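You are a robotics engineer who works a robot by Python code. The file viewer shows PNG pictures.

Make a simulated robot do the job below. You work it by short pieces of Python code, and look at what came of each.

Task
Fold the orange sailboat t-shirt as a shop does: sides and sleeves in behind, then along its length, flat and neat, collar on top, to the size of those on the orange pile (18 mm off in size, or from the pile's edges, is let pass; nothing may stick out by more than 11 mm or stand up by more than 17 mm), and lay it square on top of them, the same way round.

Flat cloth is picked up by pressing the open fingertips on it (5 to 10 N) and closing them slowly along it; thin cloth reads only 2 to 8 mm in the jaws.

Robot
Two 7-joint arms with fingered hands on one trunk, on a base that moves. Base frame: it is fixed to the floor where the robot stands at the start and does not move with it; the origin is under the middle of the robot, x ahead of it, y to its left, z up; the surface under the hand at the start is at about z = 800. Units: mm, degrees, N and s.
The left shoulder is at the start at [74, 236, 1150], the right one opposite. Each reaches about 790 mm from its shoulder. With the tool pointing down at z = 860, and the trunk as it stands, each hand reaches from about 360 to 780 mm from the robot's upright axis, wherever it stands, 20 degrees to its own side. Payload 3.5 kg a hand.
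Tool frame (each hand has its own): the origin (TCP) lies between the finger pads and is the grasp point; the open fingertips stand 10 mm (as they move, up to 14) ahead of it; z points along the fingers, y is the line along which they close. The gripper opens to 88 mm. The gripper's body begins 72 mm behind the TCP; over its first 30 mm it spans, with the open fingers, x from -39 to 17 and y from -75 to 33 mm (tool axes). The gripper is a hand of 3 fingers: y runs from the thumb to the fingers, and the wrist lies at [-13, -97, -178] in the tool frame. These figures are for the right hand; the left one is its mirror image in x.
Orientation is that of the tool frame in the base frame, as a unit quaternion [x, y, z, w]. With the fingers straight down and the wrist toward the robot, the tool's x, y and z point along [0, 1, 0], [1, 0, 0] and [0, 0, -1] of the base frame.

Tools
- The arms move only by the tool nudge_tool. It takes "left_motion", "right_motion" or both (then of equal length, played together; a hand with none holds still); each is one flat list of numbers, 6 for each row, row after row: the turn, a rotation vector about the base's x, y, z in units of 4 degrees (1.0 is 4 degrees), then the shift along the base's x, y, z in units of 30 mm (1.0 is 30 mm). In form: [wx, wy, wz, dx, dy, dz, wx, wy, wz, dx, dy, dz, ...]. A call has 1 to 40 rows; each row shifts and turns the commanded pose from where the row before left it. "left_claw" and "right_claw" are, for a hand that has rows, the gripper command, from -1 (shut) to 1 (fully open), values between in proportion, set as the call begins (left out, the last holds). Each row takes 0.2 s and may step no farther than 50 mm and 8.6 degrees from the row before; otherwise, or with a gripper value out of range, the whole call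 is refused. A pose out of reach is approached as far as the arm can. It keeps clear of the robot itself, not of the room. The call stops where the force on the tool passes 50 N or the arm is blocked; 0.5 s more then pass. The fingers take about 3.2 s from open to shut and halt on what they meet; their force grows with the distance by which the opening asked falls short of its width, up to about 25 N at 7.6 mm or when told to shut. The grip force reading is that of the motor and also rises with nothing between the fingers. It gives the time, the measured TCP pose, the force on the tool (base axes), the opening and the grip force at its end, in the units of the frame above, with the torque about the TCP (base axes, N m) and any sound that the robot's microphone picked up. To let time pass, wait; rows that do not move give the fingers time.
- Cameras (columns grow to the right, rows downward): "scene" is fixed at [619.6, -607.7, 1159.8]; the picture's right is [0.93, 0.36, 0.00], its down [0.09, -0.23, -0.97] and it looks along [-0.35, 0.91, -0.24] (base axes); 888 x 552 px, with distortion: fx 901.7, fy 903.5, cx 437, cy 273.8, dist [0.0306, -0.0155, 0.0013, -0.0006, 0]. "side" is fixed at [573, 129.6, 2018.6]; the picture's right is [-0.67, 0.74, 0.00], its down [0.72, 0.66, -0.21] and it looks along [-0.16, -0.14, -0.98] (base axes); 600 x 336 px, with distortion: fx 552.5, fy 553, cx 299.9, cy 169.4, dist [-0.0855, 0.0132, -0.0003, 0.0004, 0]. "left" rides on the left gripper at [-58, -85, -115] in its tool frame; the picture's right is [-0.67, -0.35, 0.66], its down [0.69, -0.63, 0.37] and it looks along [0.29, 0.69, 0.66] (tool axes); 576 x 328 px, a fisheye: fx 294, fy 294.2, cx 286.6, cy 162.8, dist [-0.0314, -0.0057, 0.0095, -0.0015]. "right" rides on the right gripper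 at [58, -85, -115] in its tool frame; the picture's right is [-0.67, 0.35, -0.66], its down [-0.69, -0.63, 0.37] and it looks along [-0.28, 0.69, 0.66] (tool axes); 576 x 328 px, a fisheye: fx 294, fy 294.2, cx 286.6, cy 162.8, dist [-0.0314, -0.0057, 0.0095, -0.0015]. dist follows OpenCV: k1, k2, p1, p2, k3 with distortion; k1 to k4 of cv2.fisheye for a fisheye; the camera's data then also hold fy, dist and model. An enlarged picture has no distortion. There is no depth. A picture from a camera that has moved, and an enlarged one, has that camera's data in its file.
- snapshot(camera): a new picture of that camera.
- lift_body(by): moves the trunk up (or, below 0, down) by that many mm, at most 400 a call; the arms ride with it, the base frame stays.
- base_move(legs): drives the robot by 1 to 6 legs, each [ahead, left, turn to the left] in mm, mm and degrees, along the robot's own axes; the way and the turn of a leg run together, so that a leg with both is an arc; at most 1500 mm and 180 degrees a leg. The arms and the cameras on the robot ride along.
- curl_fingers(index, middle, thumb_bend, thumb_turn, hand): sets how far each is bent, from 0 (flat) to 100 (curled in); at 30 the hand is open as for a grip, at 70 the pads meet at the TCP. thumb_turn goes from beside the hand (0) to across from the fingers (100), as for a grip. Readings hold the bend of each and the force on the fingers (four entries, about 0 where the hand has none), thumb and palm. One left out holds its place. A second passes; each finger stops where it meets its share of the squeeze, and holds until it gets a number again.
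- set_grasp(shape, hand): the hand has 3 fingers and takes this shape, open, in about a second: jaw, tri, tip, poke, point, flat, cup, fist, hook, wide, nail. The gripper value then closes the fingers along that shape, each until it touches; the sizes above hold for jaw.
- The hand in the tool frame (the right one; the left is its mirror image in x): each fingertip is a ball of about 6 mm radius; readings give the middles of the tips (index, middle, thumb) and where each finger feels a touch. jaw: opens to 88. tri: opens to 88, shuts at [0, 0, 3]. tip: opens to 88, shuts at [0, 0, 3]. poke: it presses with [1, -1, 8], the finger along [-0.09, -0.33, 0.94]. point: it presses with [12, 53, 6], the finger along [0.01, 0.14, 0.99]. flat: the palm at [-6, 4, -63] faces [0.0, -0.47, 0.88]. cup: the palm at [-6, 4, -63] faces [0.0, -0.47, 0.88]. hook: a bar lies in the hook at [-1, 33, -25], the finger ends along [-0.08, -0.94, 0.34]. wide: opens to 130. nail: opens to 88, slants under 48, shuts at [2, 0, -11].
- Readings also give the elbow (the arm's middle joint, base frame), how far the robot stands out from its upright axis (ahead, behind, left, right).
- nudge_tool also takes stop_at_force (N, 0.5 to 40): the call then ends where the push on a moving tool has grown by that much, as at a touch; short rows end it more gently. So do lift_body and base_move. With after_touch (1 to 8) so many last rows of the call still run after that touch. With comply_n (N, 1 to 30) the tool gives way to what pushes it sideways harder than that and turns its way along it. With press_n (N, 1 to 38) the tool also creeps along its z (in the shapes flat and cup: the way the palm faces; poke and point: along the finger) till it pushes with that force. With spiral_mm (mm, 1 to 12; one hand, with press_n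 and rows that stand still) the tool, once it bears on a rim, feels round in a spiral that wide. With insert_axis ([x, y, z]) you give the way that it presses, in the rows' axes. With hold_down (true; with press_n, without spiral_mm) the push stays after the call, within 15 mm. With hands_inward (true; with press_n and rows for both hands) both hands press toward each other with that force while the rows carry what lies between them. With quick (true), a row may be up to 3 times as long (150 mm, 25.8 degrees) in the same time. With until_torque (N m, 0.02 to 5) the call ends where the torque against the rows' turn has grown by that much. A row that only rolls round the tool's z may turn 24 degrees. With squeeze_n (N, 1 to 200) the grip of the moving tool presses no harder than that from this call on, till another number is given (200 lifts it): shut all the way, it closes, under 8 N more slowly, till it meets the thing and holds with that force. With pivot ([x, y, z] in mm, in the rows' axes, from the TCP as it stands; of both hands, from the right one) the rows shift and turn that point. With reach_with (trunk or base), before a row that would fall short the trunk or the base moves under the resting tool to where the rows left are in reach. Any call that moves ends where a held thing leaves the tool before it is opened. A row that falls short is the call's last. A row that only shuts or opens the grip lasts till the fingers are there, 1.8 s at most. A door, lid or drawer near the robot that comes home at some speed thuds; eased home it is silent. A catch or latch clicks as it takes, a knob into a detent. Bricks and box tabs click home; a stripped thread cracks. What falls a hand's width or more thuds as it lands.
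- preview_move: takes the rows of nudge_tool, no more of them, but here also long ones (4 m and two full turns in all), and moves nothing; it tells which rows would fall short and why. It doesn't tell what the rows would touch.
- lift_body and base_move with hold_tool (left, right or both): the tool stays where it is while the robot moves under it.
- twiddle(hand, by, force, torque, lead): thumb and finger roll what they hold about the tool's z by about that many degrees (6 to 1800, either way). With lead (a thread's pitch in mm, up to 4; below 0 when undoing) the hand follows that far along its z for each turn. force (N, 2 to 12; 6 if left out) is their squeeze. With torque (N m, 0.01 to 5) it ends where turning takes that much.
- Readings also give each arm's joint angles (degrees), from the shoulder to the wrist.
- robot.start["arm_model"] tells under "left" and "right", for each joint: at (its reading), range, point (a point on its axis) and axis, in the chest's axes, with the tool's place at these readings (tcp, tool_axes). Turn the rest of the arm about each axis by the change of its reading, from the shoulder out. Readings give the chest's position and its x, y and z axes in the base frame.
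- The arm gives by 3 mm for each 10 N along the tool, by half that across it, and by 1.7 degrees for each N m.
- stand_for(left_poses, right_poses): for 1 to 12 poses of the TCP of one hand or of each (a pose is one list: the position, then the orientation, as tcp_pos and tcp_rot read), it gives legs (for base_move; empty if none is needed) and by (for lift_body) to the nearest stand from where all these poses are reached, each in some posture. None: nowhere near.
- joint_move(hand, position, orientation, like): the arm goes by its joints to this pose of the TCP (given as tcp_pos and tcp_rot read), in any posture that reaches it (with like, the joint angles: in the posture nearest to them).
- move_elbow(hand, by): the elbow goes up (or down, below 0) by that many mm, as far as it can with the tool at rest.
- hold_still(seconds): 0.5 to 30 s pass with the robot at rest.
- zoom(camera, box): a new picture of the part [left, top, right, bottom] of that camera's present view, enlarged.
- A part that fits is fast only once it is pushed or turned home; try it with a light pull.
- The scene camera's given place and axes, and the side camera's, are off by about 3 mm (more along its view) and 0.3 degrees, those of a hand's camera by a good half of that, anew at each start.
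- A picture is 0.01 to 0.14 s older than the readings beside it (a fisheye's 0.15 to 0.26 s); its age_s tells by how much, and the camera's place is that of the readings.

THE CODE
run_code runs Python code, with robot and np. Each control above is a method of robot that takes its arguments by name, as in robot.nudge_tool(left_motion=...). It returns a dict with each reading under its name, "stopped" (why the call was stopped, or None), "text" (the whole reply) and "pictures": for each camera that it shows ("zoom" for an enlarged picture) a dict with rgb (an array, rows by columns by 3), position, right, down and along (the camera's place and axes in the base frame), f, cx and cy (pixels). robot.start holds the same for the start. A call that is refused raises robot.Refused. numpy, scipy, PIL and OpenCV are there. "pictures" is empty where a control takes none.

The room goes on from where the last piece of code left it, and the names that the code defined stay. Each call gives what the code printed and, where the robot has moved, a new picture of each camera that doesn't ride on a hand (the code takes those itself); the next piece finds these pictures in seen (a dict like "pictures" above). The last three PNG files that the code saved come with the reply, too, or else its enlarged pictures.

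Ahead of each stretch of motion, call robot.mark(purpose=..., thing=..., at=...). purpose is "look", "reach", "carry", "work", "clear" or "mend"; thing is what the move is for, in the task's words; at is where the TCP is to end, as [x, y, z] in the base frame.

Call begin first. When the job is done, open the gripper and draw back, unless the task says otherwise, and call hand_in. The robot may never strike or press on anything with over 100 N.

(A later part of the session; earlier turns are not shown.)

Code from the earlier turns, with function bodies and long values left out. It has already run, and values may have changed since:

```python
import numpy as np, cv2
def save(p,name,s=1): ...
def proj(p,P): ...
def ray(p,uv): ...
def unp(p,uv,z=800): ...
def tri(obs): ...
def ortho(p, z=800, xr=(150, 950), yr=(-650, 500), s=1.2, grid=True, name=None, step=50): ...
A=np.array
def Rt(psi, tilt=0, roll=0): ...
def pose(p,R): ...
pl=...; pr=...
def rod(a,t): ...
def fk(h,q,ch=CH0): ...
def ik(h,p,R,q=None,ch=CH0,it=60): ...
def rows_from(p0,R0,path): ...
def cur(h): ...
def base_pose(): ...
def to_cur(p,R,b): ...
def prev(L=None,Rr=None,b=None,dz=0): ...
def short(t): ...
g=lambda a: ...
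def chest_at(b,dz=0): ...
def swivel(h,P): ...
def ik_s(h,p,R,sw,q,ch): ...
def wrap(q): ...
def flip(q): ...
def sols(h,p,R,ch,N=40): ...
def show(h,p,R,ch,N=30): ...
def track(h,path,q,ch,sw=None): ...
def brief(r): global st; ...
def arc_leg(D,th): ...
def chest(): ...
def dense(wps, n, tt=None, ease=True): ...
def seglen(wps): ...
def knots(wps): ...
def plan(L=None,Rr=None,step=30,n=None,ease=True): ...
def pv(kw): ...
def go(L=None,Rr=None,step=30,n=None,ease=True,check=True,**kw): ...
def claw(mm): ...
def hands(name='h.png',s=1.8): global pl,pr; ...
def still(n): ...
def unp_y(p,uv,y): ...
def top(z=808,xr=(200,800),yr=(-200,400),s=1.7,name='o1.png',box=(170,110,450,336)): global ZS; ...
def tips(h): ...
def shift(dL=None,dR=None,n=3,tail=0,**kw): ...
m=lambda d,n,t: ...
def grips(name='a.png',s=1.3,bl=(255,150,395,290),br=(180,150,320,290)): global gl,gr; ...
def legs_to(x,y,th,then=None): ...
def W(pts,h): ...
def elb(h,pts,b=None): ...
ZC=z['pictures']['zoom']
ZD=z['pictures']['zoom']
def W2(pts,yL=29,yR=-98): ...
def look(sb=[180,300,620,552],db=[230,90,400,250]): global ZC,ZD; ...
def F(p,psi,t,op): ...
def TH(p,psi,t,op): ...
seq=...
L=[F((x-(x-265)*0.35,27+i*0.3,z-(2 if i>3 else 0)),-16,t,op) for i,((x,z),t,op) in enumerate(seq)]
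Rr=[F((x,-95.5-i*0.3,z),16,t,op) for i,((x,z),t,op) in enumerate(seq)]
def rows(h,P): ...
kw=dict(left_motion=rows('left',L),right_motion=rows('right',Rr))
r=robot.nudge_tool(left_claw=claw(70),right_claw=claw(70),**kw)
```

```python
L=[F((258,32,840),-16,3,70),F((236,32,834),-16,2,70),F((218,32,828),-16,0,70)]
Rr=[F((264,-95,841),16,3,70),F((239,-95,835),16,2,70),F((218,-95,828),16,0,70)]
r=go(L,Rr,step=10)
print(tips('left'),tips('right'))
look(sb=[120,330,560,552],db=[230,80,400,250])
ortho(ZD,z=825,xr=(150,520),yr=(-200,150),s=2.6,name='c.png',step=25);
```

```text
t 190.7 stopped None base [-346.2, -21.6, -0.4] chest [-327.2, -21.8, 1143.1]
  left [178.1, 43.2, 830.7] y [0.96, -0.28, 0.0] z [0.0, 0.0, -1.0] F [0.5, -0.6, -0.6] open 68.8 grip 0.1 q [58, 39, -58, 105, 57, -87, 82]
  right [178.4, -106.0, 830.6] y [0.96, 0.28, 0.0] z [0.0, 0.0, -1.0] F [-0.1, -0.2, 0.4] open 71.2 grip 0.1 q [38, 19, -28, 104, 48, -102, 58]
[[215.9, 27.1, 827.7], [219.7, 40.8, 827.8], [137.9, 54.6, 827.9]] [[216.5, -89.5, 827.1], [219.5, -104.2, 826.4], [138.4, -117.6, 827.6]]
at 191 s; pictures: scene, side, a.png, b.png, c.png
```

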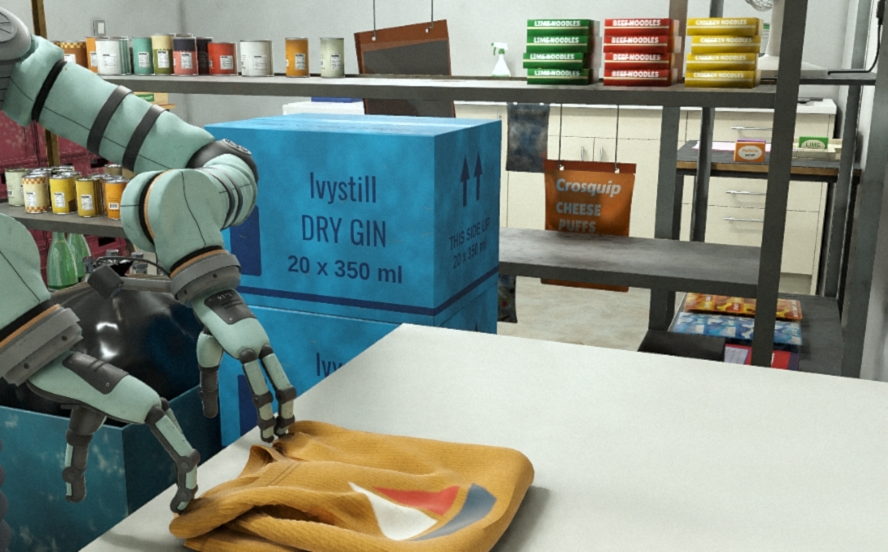

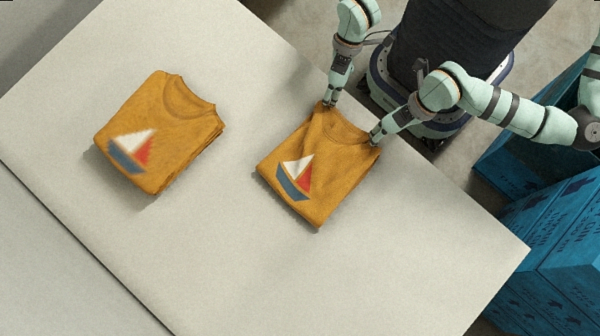

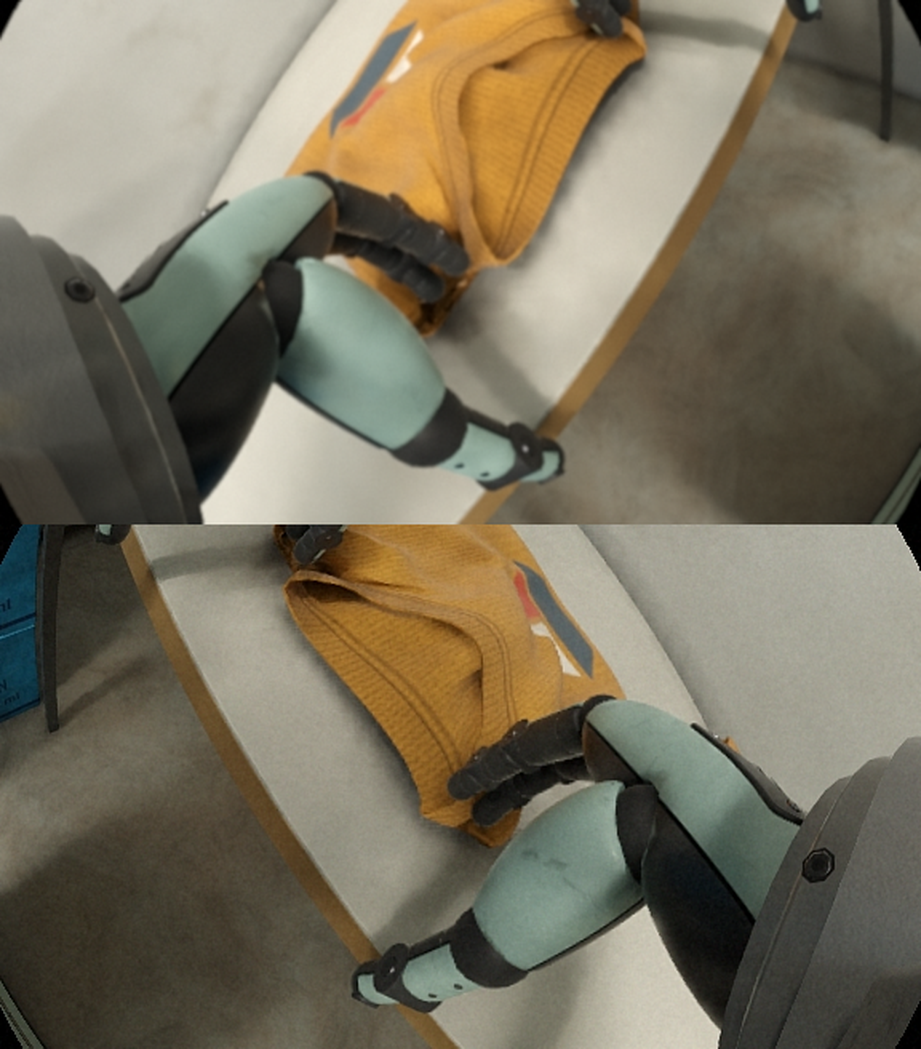

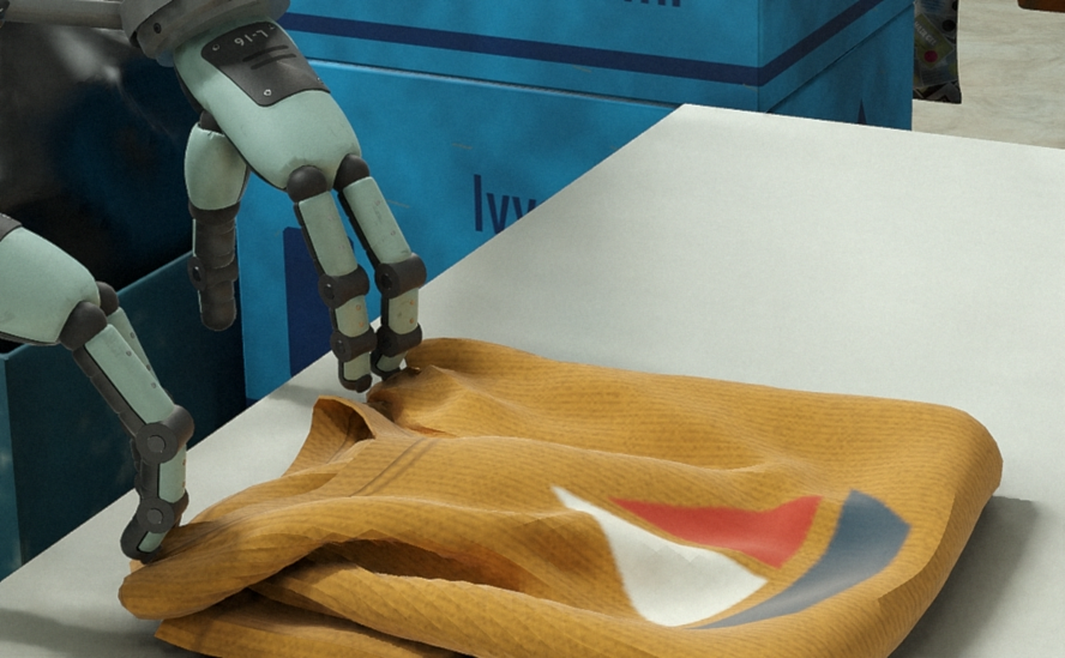

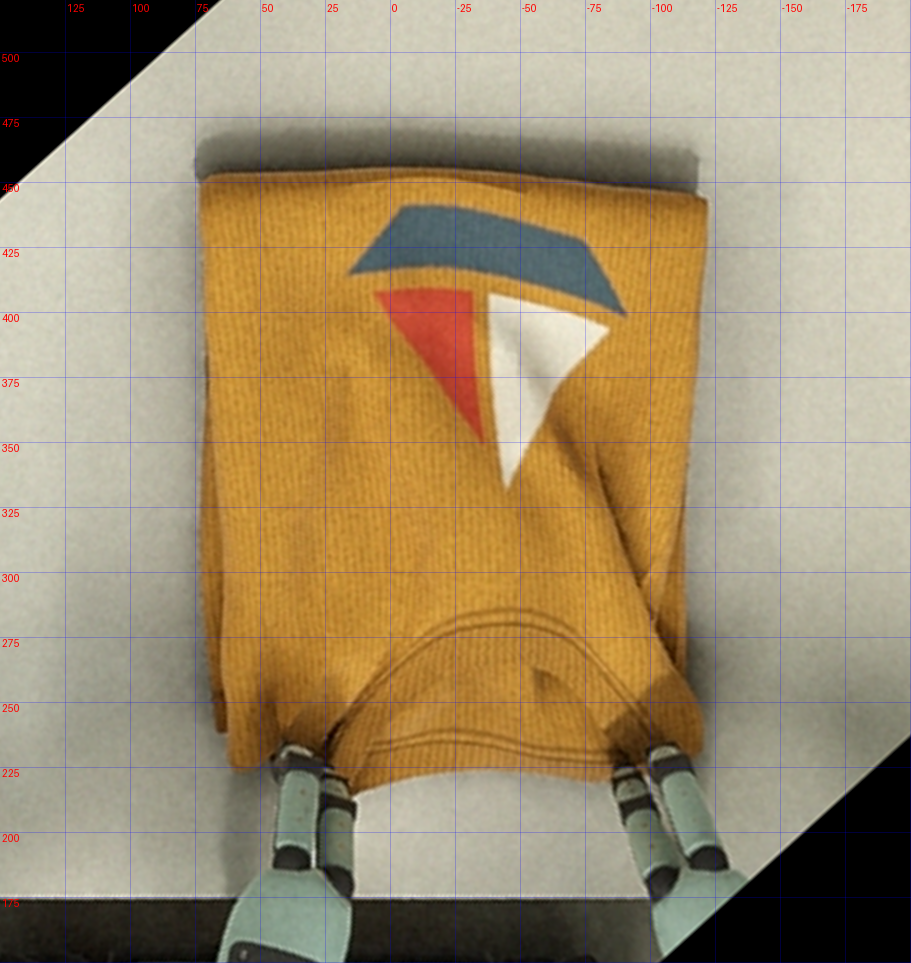

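```python
def o2px(P,u,v,z=825,xr=(150,520),yr=(-200,150),s=2.6):
    return proj(P,A([xr[1]-v/s, yr[1]-u/s, z]))
def T2(sc,o): 
    p,e=tri([(ZC,(sc[0]/1.2,sc[1]/1.2)),(ZD,np.ravel(o2px(ZD,*o))[:2])]); return p.round(1),np.round(e,1)
for n,sc,o in [('white tip',(553,487),(507,489)),('red tip',(611,499),(484,443)),('red outer',(821,496),(374,291)),('white outer',(645,622),(609,328)),('white inner',(766,579),(489,294)),('hull L top',(851,491),(349,274)),('hull L bot',(911,524),(403,207))]:
    print(n,T2(sc,o))
Z1=robot.zoom(camera='scene',box=[150,440,400,552])['pictures']['zoom']; save(Z1,'a.png',1.3)
Z2=robot.zoom(camera='side',box=[80,55,240,205])['pictures']['zoom']
ortho(Z2,z=845,xr=(345,715),yr=(-520,-170),s=2.6,name='b.png',step=25);
```

```text
white tip (array([332.7, -43.7, 840. ]), array([2.2, 2.2]))
red tip (array([349.1, -35.7, 835.1]), array([2.4, 2.4]))
red outer (array([405.4,   5.5, 826.7]), array([2.9, 2.9]))
white outer (array([387.8, -86.2, 826.6]), array([6.5, 6.5]))
white inner (array([403.5, -39.7, 820.1]), array([2.8, 2.8]))
hull L top (array([412. ,  15. , 825.2]), array([2.6, 2.6]))
hull L bot (array([438.5,  -5.2, 828.5]), array([2.2, 2.2]))
at 191 s; pictures: a.png, b.png
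```

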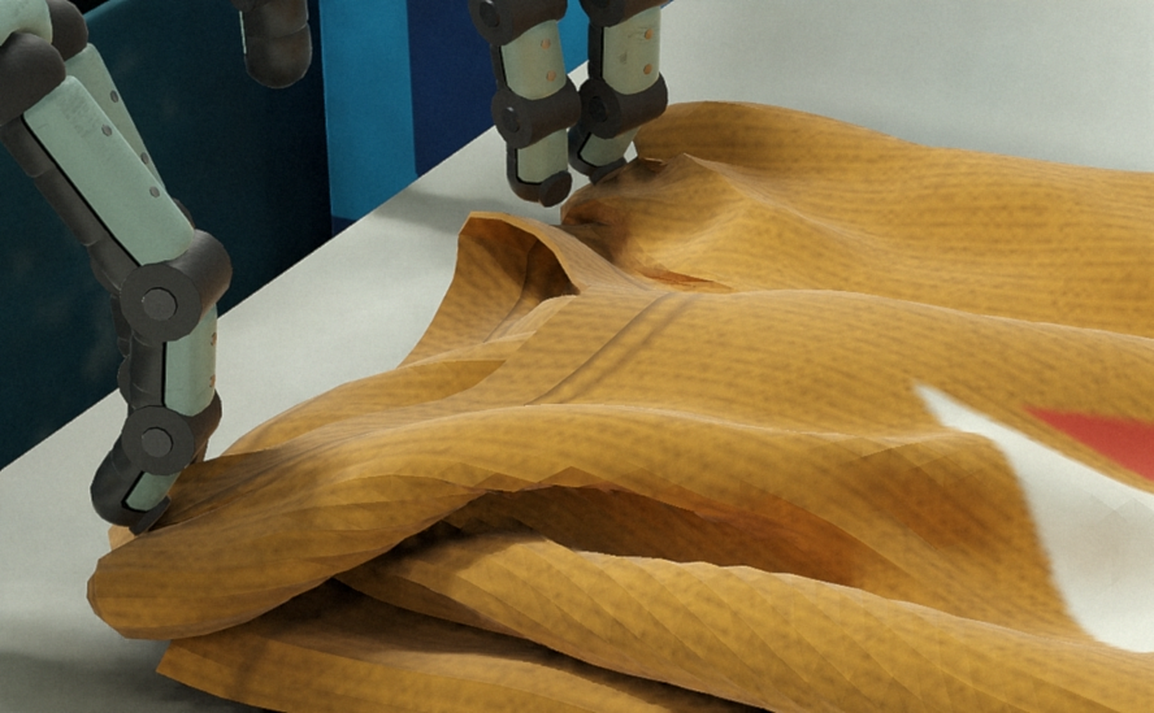

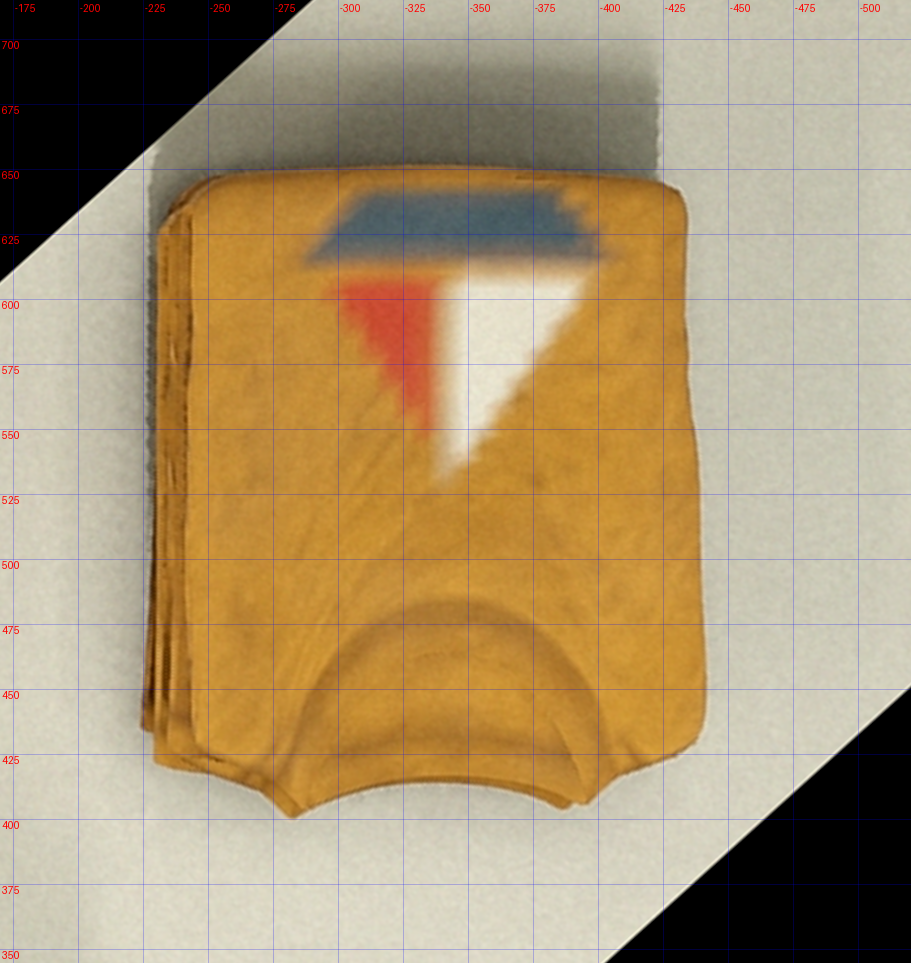

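```python
robot.mark(purpose="work", thing="orange sailboat t-shirt: spread the pleat at the shoulder flat", at=[305,-115,822])
pL,_=cur('left'); pR,_=cur('right')
L=[(pL+A([0,0,22]),Rt(-16,0)),(A([230,48,874]),Rt(-16,0)),(A([296,52,868]),Rt(-14,0)),(A([303,52,850]),Rt(-14,0))]
Rr=[(pR+A([0,0,22]),Rt(16,0)),(A([232,-106,874]),Rt(16,0)),(A([298,-106,868]),Rt(14,0)),(A([305,-104,850]),Rt(14,0))]
r=go(L,Rr,n=13,left_claw=claw(3),right_claw=claw(3))
print(tips('left'),tips('right'))
look(sb=[120,330,560,552],db=[230,80,400,250])
ortho(ZD,z=825,xr=(150,520),yr=(-200,150),s=2.6,name='c.png',step=25);
```

```text
t 193.9 stopped None base [-346.2, -21.6, -0.4] chest [-326.0, -21.8, 1143.1]
  left [303.6, 52.4, 849.7] y [0.97, -0.24, -0.0] z [-0.0, 0.0, -1.0] F [-1.8, -0.2, 2.6] open 4.0 grip 0.1 q [68, 31, -54, 72, 62, -74, 60]
  right [304.7, -103.9, 849.7] y [0.97, 0.24, -0.01] z [-0.01, -0.0, -1.0] F [-2.1, 0.8, 0.5] open 3.2 grip 0.1 q [58, 16, -25, 70, 48, -86, 46]
[[306.8, 46.6, 847.2], [310.3, 60.3, 847.9], [300.5, 53.6, 849.1]] [[311.0, -97.5, 846.9], [313.3, -110.7, 846.4], [297.2, -106.1, 846.9]]
at 194 s; pictures: scene, side, a.png, b.png, c.png
```

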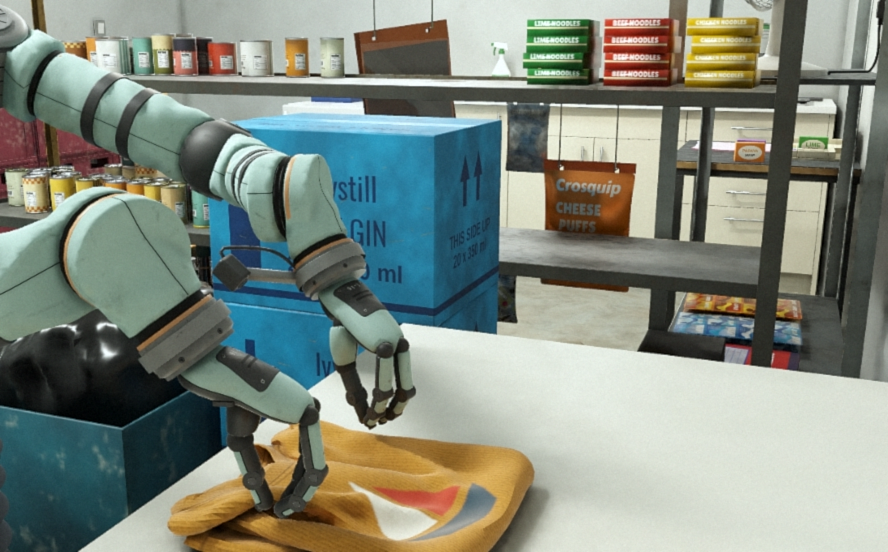

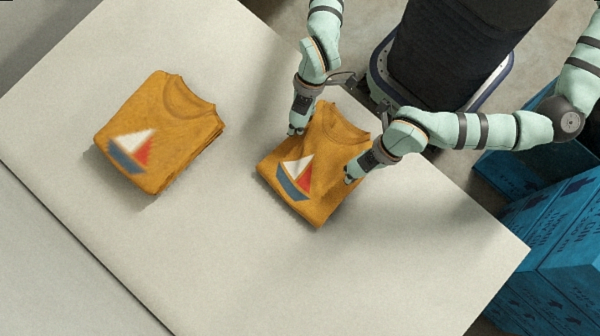

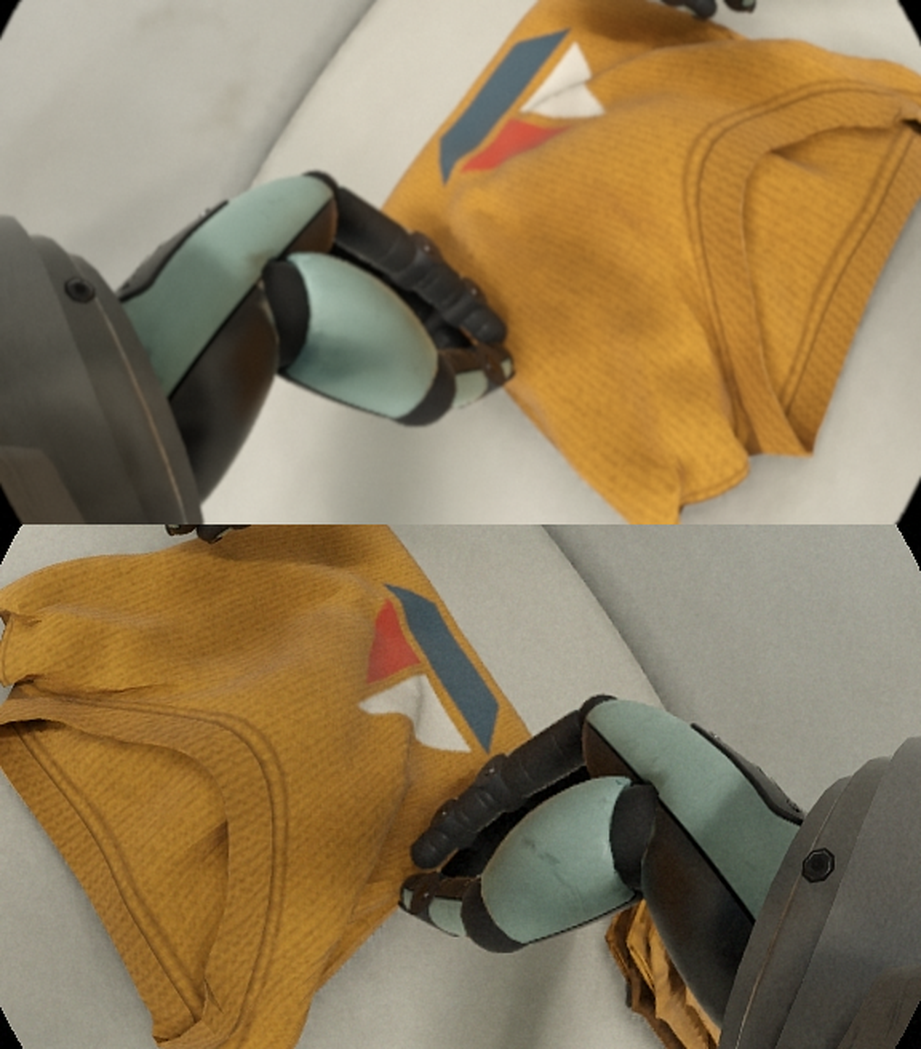

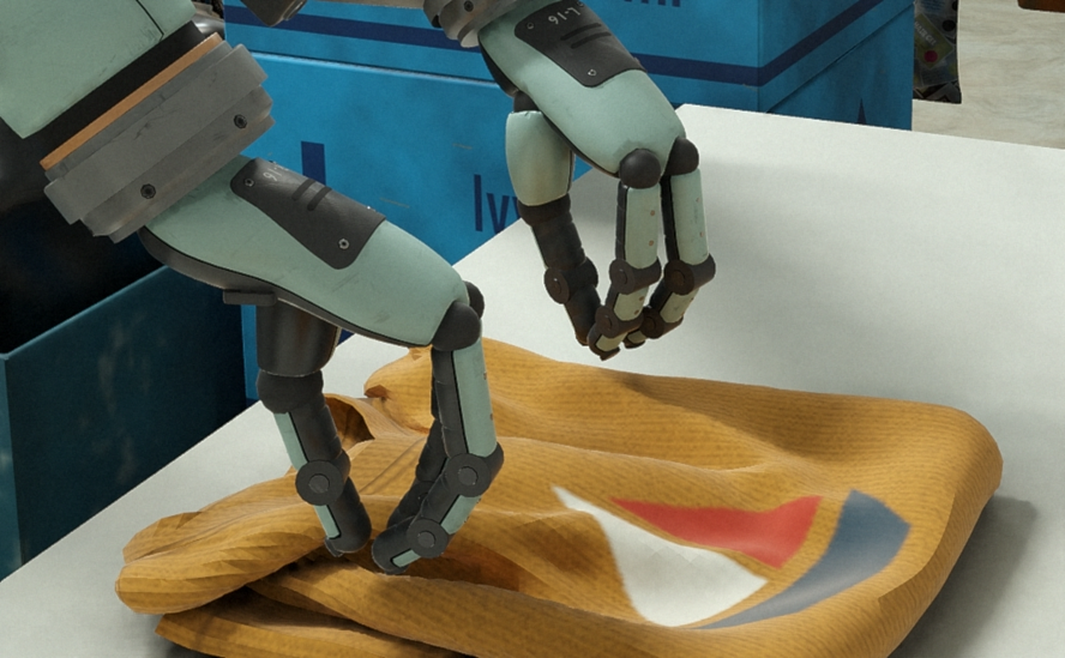

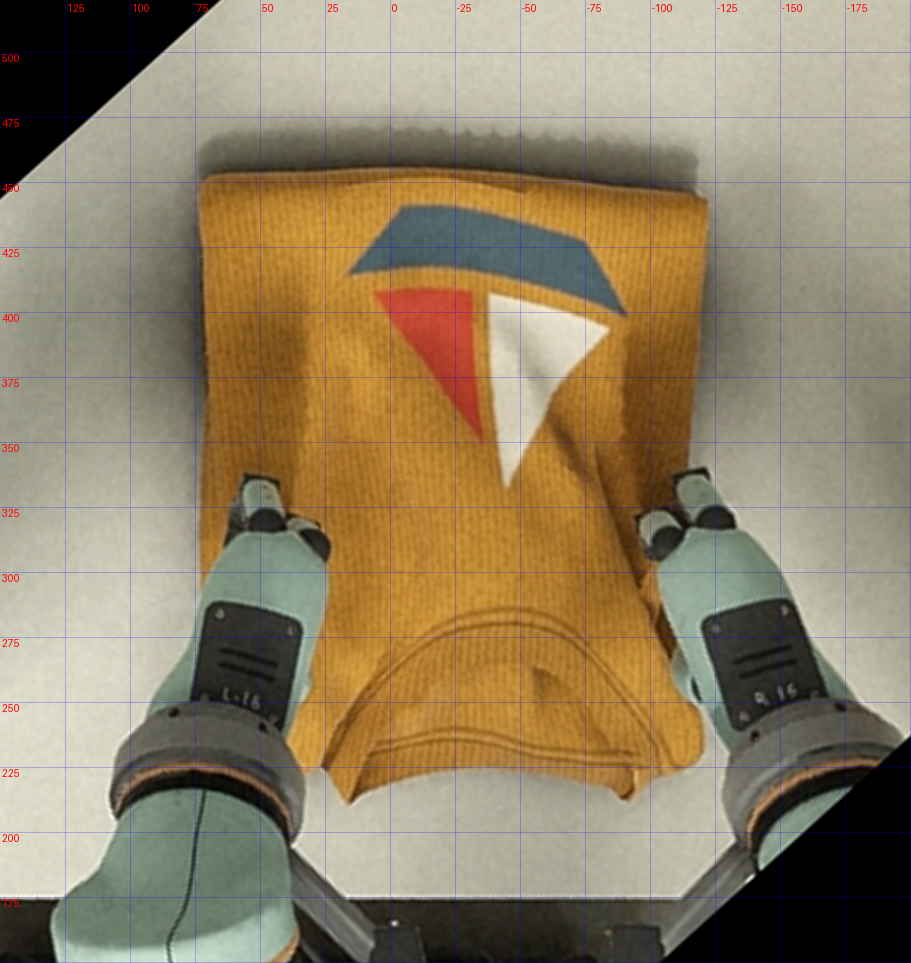

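```python
r=go([(A([303,51,838]),Rt(-14,0)),(A([303,50,822]),Rt(-14,0))],[(A([307,-100,838]),Rt(14,0)),(A([307,-95,829]),Rt(14,0)),(A([307,-95,822]),Rt(14,0))],n=6)
r=robot.nudge_tool(left_motion=still(2)+m([0,8,0],6,1),right_motion=still(2)+m([0,-17,0],6,1),press_n=3); brief(r)
print(tips('left'),tips('right'))
look(sb=[120,330,560,552],db=[230,80,400,250])
ortho(ZD,z=825,xr=(150,520),yr=(-200,150),s=2.6,name='c.png',step=25);
```

```text
t 195.5 stopped None base [-346.2, -21.6, -0.4] chest [-326.4, -21.9, 1143.1]
  left [302.8, 49.3, 822.5] y [0.97, -0.24, -0.0] z [-0.0, 0.0, -1.0] F [-2.2, 2.0, 0.1] open 2.0 grip 0.1 q [67, 29, -54, 69, 59, -70, 59]
  right [307.3, -95.4, 822.4] y [0.97, 0.24, 0.0] z [0.01, -0.01, -1.0] F [-0.1, 0.6, 2.4] open 2.4 grip 0.0 q [57, 14, -27, 66, 44, -80, 44]
t 197.9 stopped None base [-346.2, -21.6, -0.4] chest [-326.6, -22.1, 1143.1]
  left [302.3, 57.0, 819.5] y [0.97, -0.24, -0.0] z [-0.0, 0.0, -1.0] F [-0.1, 0.5, 1.3] open 5.6 grip 1.1 q [66, 30, -54, 70, 59, -69, 59]
  right [307.3, -112.7, 820.5] y [0.97, 0.24, 0.0] z [0.01, -0.01, -1.0] F [-1.4, 1.1, 1.3] open 2.0 grip 0.0 q [56, 16, -26, 68, 45, -80, 42]
[[308.8, 50.1, 817.1], [311.2, 63.8, 816.5], [294.7, 59.0, 817.7]] [[312.6, -105.6, 818.1], [317.8, -119.6, 816.3], [299.8, -114.9, 817.6]]
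at 200 s; pictures: scene, side, a.png, b.png, c.png
```

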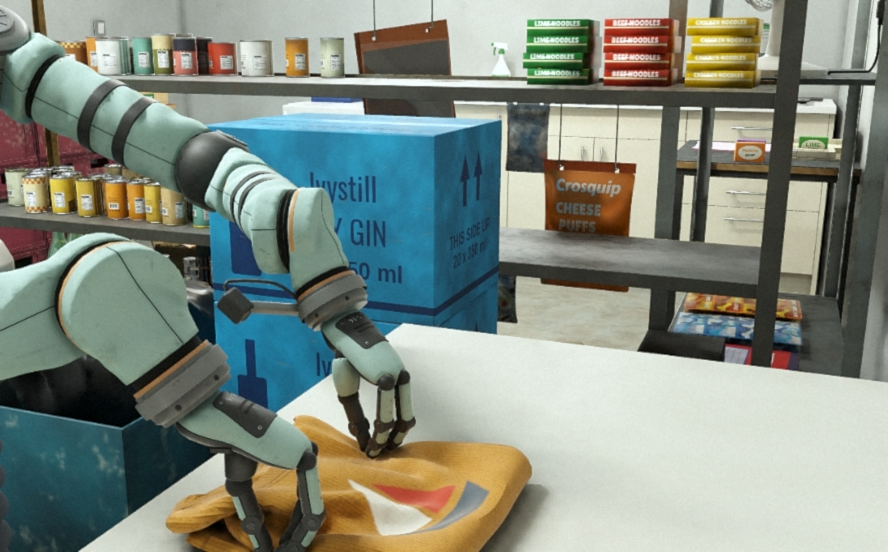

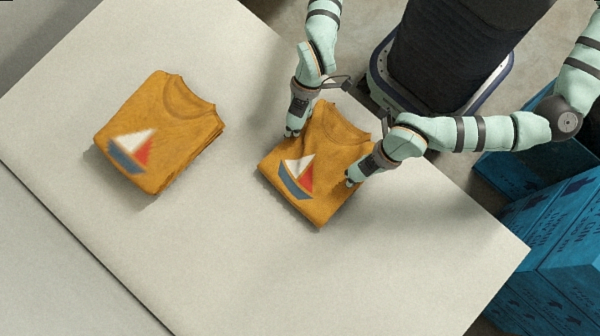

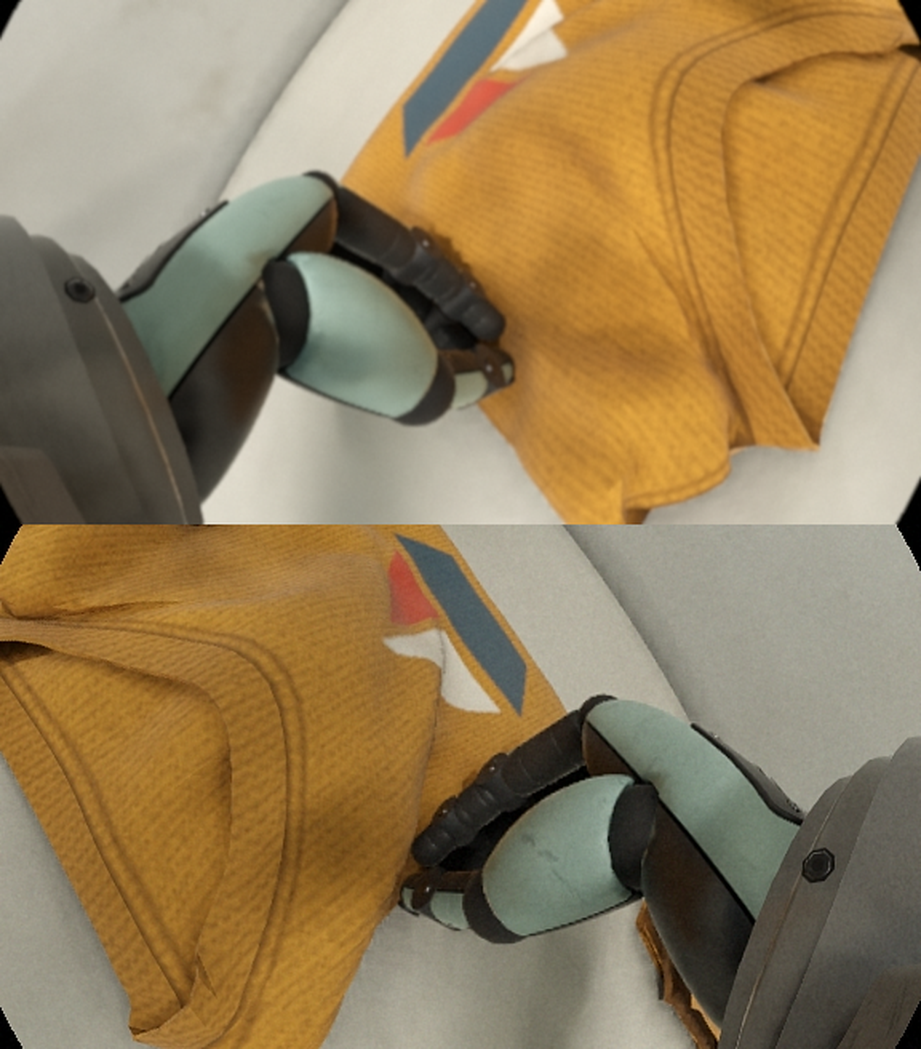

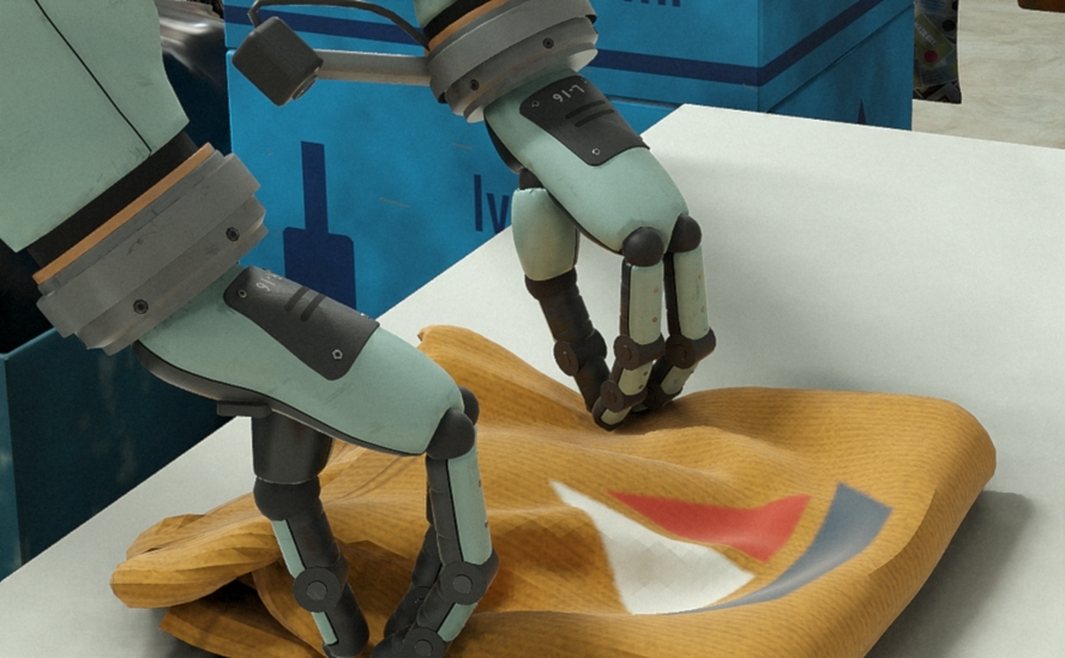

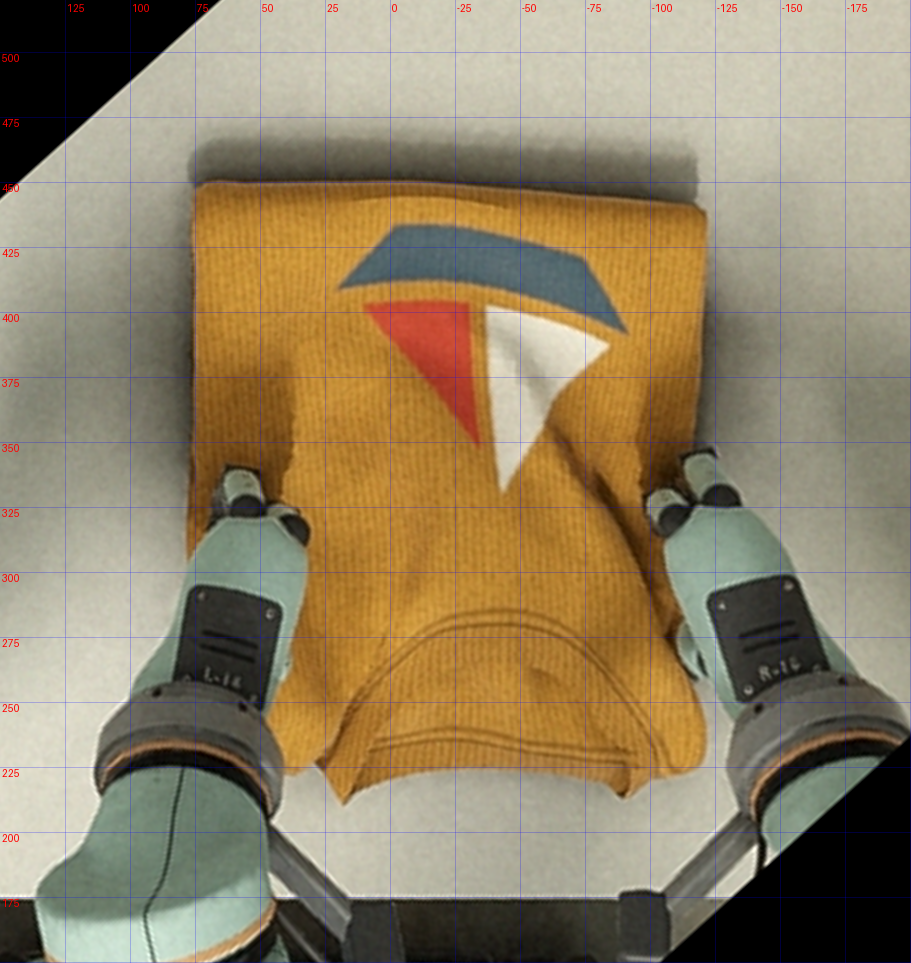

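```python
pL,_=cur('left'); pR,_=cur('right')
r=go([(pL+A([0,2,20]),Rt(-14,0)),(A([275,70,880]),Rt(-14,0))],[(pR+A([0,-2,20]),Rt(14,0)),(A([285,-122,880]),Rt(14,0))],n=6)
look(sb=[120,330,560,552],db=[230,80,400,250])
ortho(ZD,z=825,xr=(150,520),yr=(-200,150),s=2.6,name='c.png',step=25);
```

```text
t 201.8 stopped None base [-346.2, -21.6, -0.4] chest [-326.5, -21.8, 1143.1]
  left [275.0, 70.2, 879.4] y [0.97, -0.24, 0.0] z [0.0, 0.0, -1.0] F [-0.5, 2.0, -0.5] open 1.2 grip 0.0 q [66, 37, -51, 85, 65, -82, 67]
  right [285.2, -121.4, 879.2] y [0.97, 0.24, 0.0] z [0.0, 0.0, -1.0] F [0.5, 0.9, 0.4] open 2.0 grip 0.0 q [55, 18, -22, 81, 52, -96, 50]
at 202 s; pictures: scene, side, a.png, b.png, c.png
```

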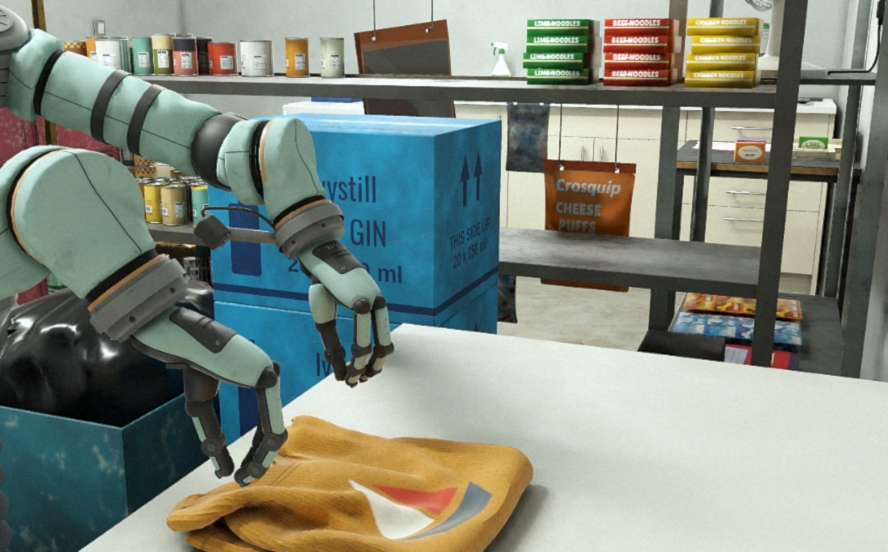

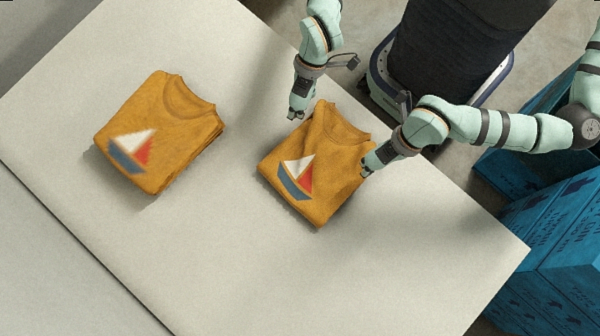

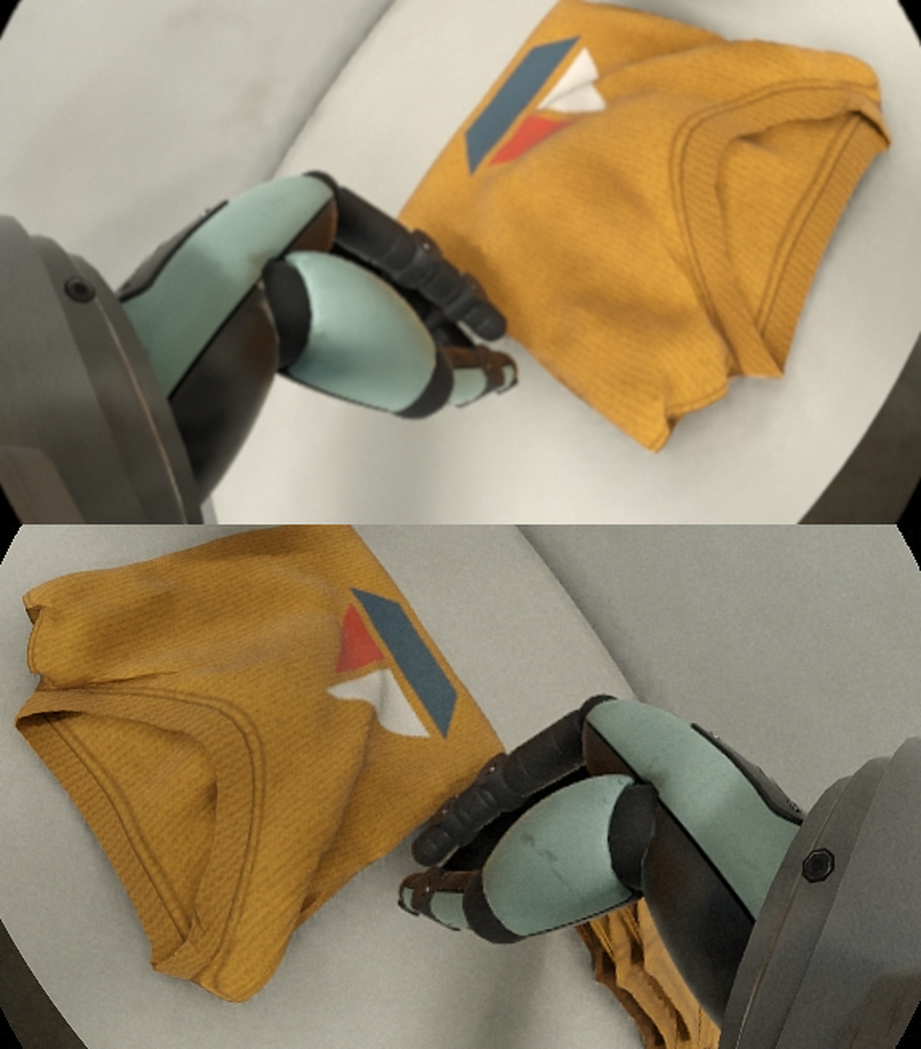

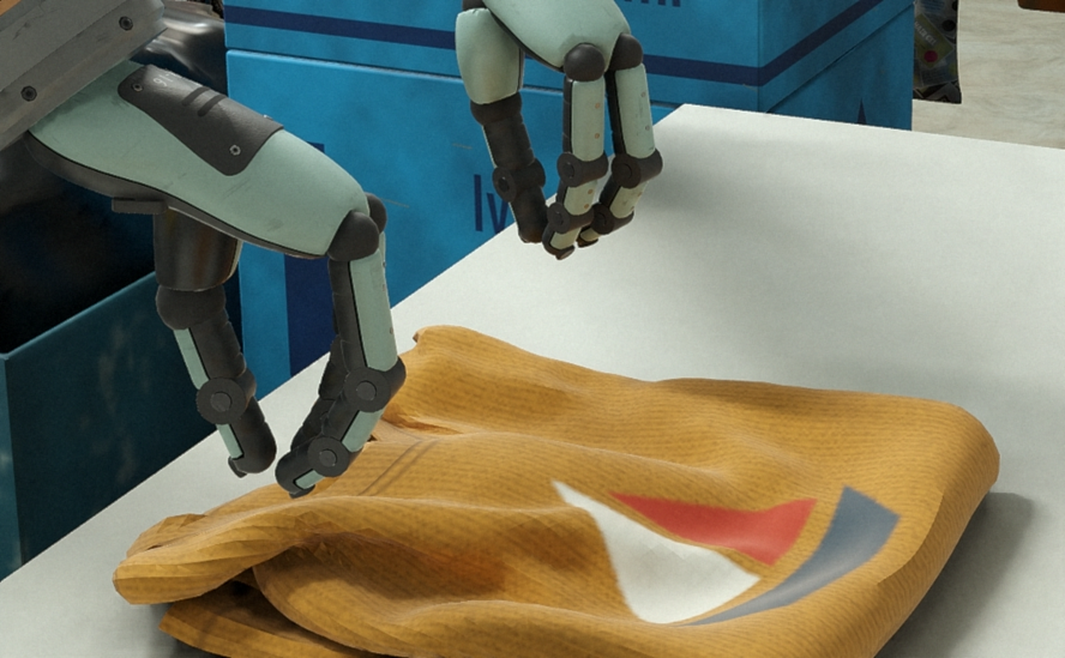

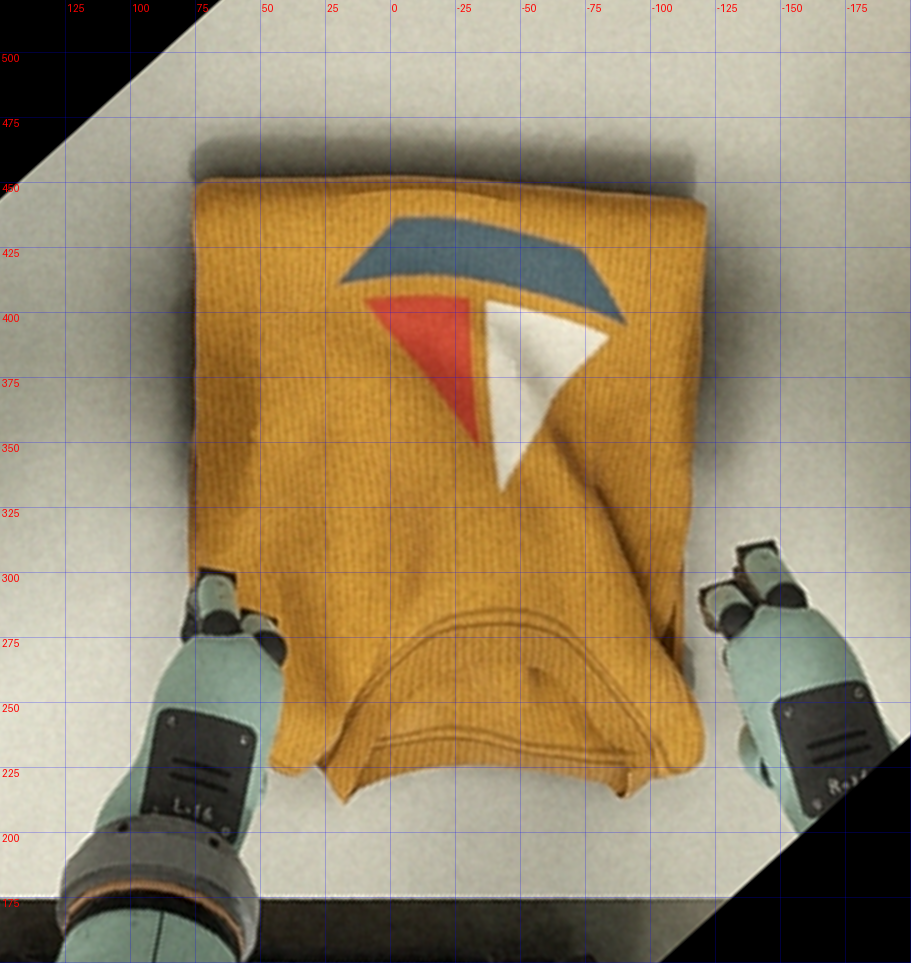

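```python
import cv2
from PIL import Image, ImageDraw
ZLh=robot.zoom(camera='left',box=[230,0,576,300])['pictures']['zoom']
ZRh=robot.zoom(camera='right',box=[0,0,340,310])['pictures']['zoom']
print(ZLh['rgb'].shape,ZRh['rgb'].shape,ZLh['f'],ZRh['f'])
def warp(p,X,Y,Z):
    P=np.stack([X,Y,Z+0*X],-1).reshape(-1,3)
    uv=np.asarray(proj(p,P)).reshape(X.shape+(-1,))[...,:2].astype(np.float32)
    return cv2.remap(np.asarray(p['rgb']),uv[...,0],uv[...,1],cv2.INTER_LINEAR)
xs=np.arange(470,195,-0.5); ys=np.arange(95,-140,-0.5)
Y,X=np.meshgrid(ys,xs)
im=np.concatenate([warp(ZLh,X,Y,835),warp(ZRh,X,Y,835),warp(ZD,X,Y,835)],1)
Image.fromarray(im).save('a.png')
```

```text
(576, 576, 3) (576, 576, 3) 134.3 134.3
at 202 s; pictures: a.png
```

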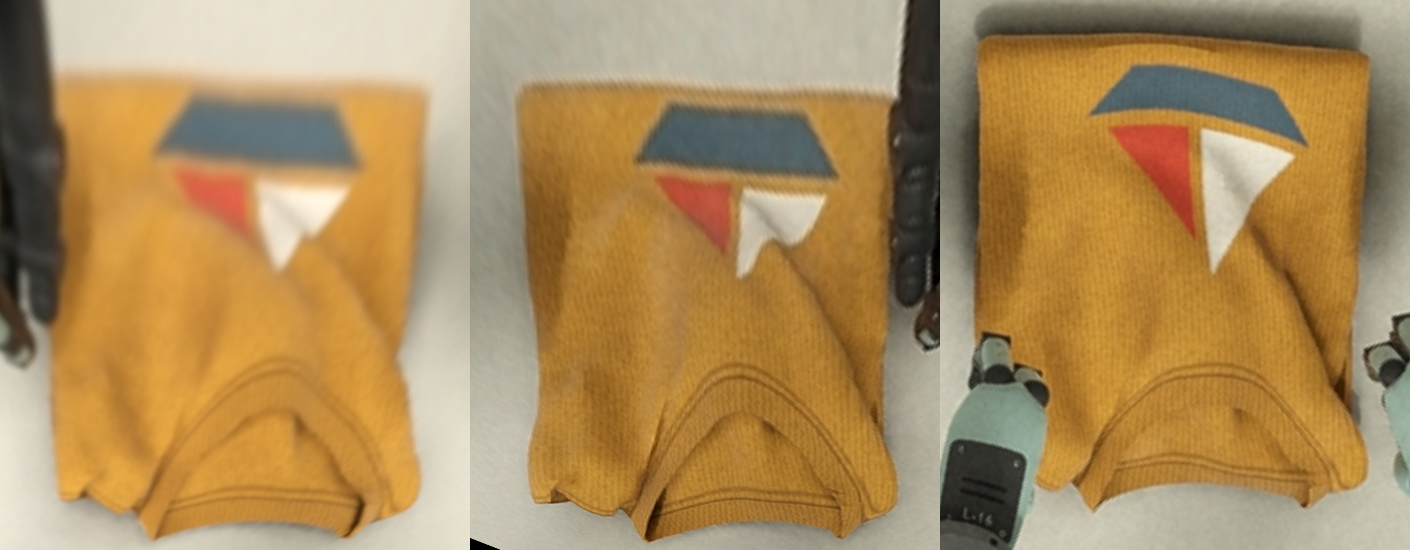

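```python
def hires(cam,base,xr,yr,z0=830,s=3.0,tile=100):
    xs=xr[1]-(np.arange(int((xr[1]-xr[0])*s))+.5)/s; ys=yr[1]-(np.arange(int((yr[1]-yr[0])*s))+.5)/s
    Y,X=np.meshgrid(ys,xs); P=np.stack([X,Y,0*X+z0],-1).reshape(-1,3)
    uv=np.asarray(proj(base,P)).reshape(X.shape+(-1,))[...,:2]
    H,Wd=base['rgb'].shape[:2]
    ok=(uv[...,0]>=0)&(uv[...,0]<Wd)&(uv[...,1]>=0)&(uv[...,1]<H)
    u0,u1,v0,v1=uv[ok][:,0].min(),uv[ok][:,0].max(),uv[ok][:,1].min(),uv[ok][:,1].max()
    out=np.zeros(X.shape+(3,),np.uint8); best=np.full(X.shape,9e9); n=0
    th=tile*0.56
    for u in np.arange(u0,u1,tile*0.9):
        for v in np.arange(v0,v1,th*0.9):
            a=min(u,Wd-tile); b=min(v,H-th)
            if not (ok&(uv[...,0]>=u)&(uv[...,0]<u+tile*.9)&(uv[...,1]>=v)&(uv[...,1]<v+th*.9)).any(): continue
            z=robot.zoom(camera=cam,box=[int(a),int(b),int(a+tile),int(b+th)])['pictures']['zoom']; n+=1
            q=np.asarray(proj(z,P)).reshape(X.shape+(-1,))[...,:2].astype(np.float32)
            h,w=z['rgb'].shape[:2]
            d=np.maximum(abs(q[...,0]-w/2)/(w/2-2),abs(q[...,1]-h/2)/(h/2-2))
            front=((P-A(z['position']))@A(z['along'])).reshape(X.shape)>0
            mk=(d<1)&(d<best)&front
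            out[mk]=cv2.remap(np.asarray(z['rgb']),q[...,0],q[...,1],cv2.INTER_AREA)[mk]; best[mk]=d[mk]
    return dict(img=out,C=A(base['position'],float),xr=xr,yr=yr,z0=z0,s=s,n=n)
XR,YR=(185,470),(-145,100)
HL=hires('left',pl,XR,YR,tile=130); HR=hires('right',pr,XR,YR,tile=130)
print(HL['n'],HR['n'],HL['C'],HR['C'])
Image.fromarray(np.concatenate([HL['img'],HR['img']],1)).save('a.png')
```

```text
18 17 [179.   34.2 995.5] [188.9 -85.2 994.3]
at 202 s; pictures: a.png
```

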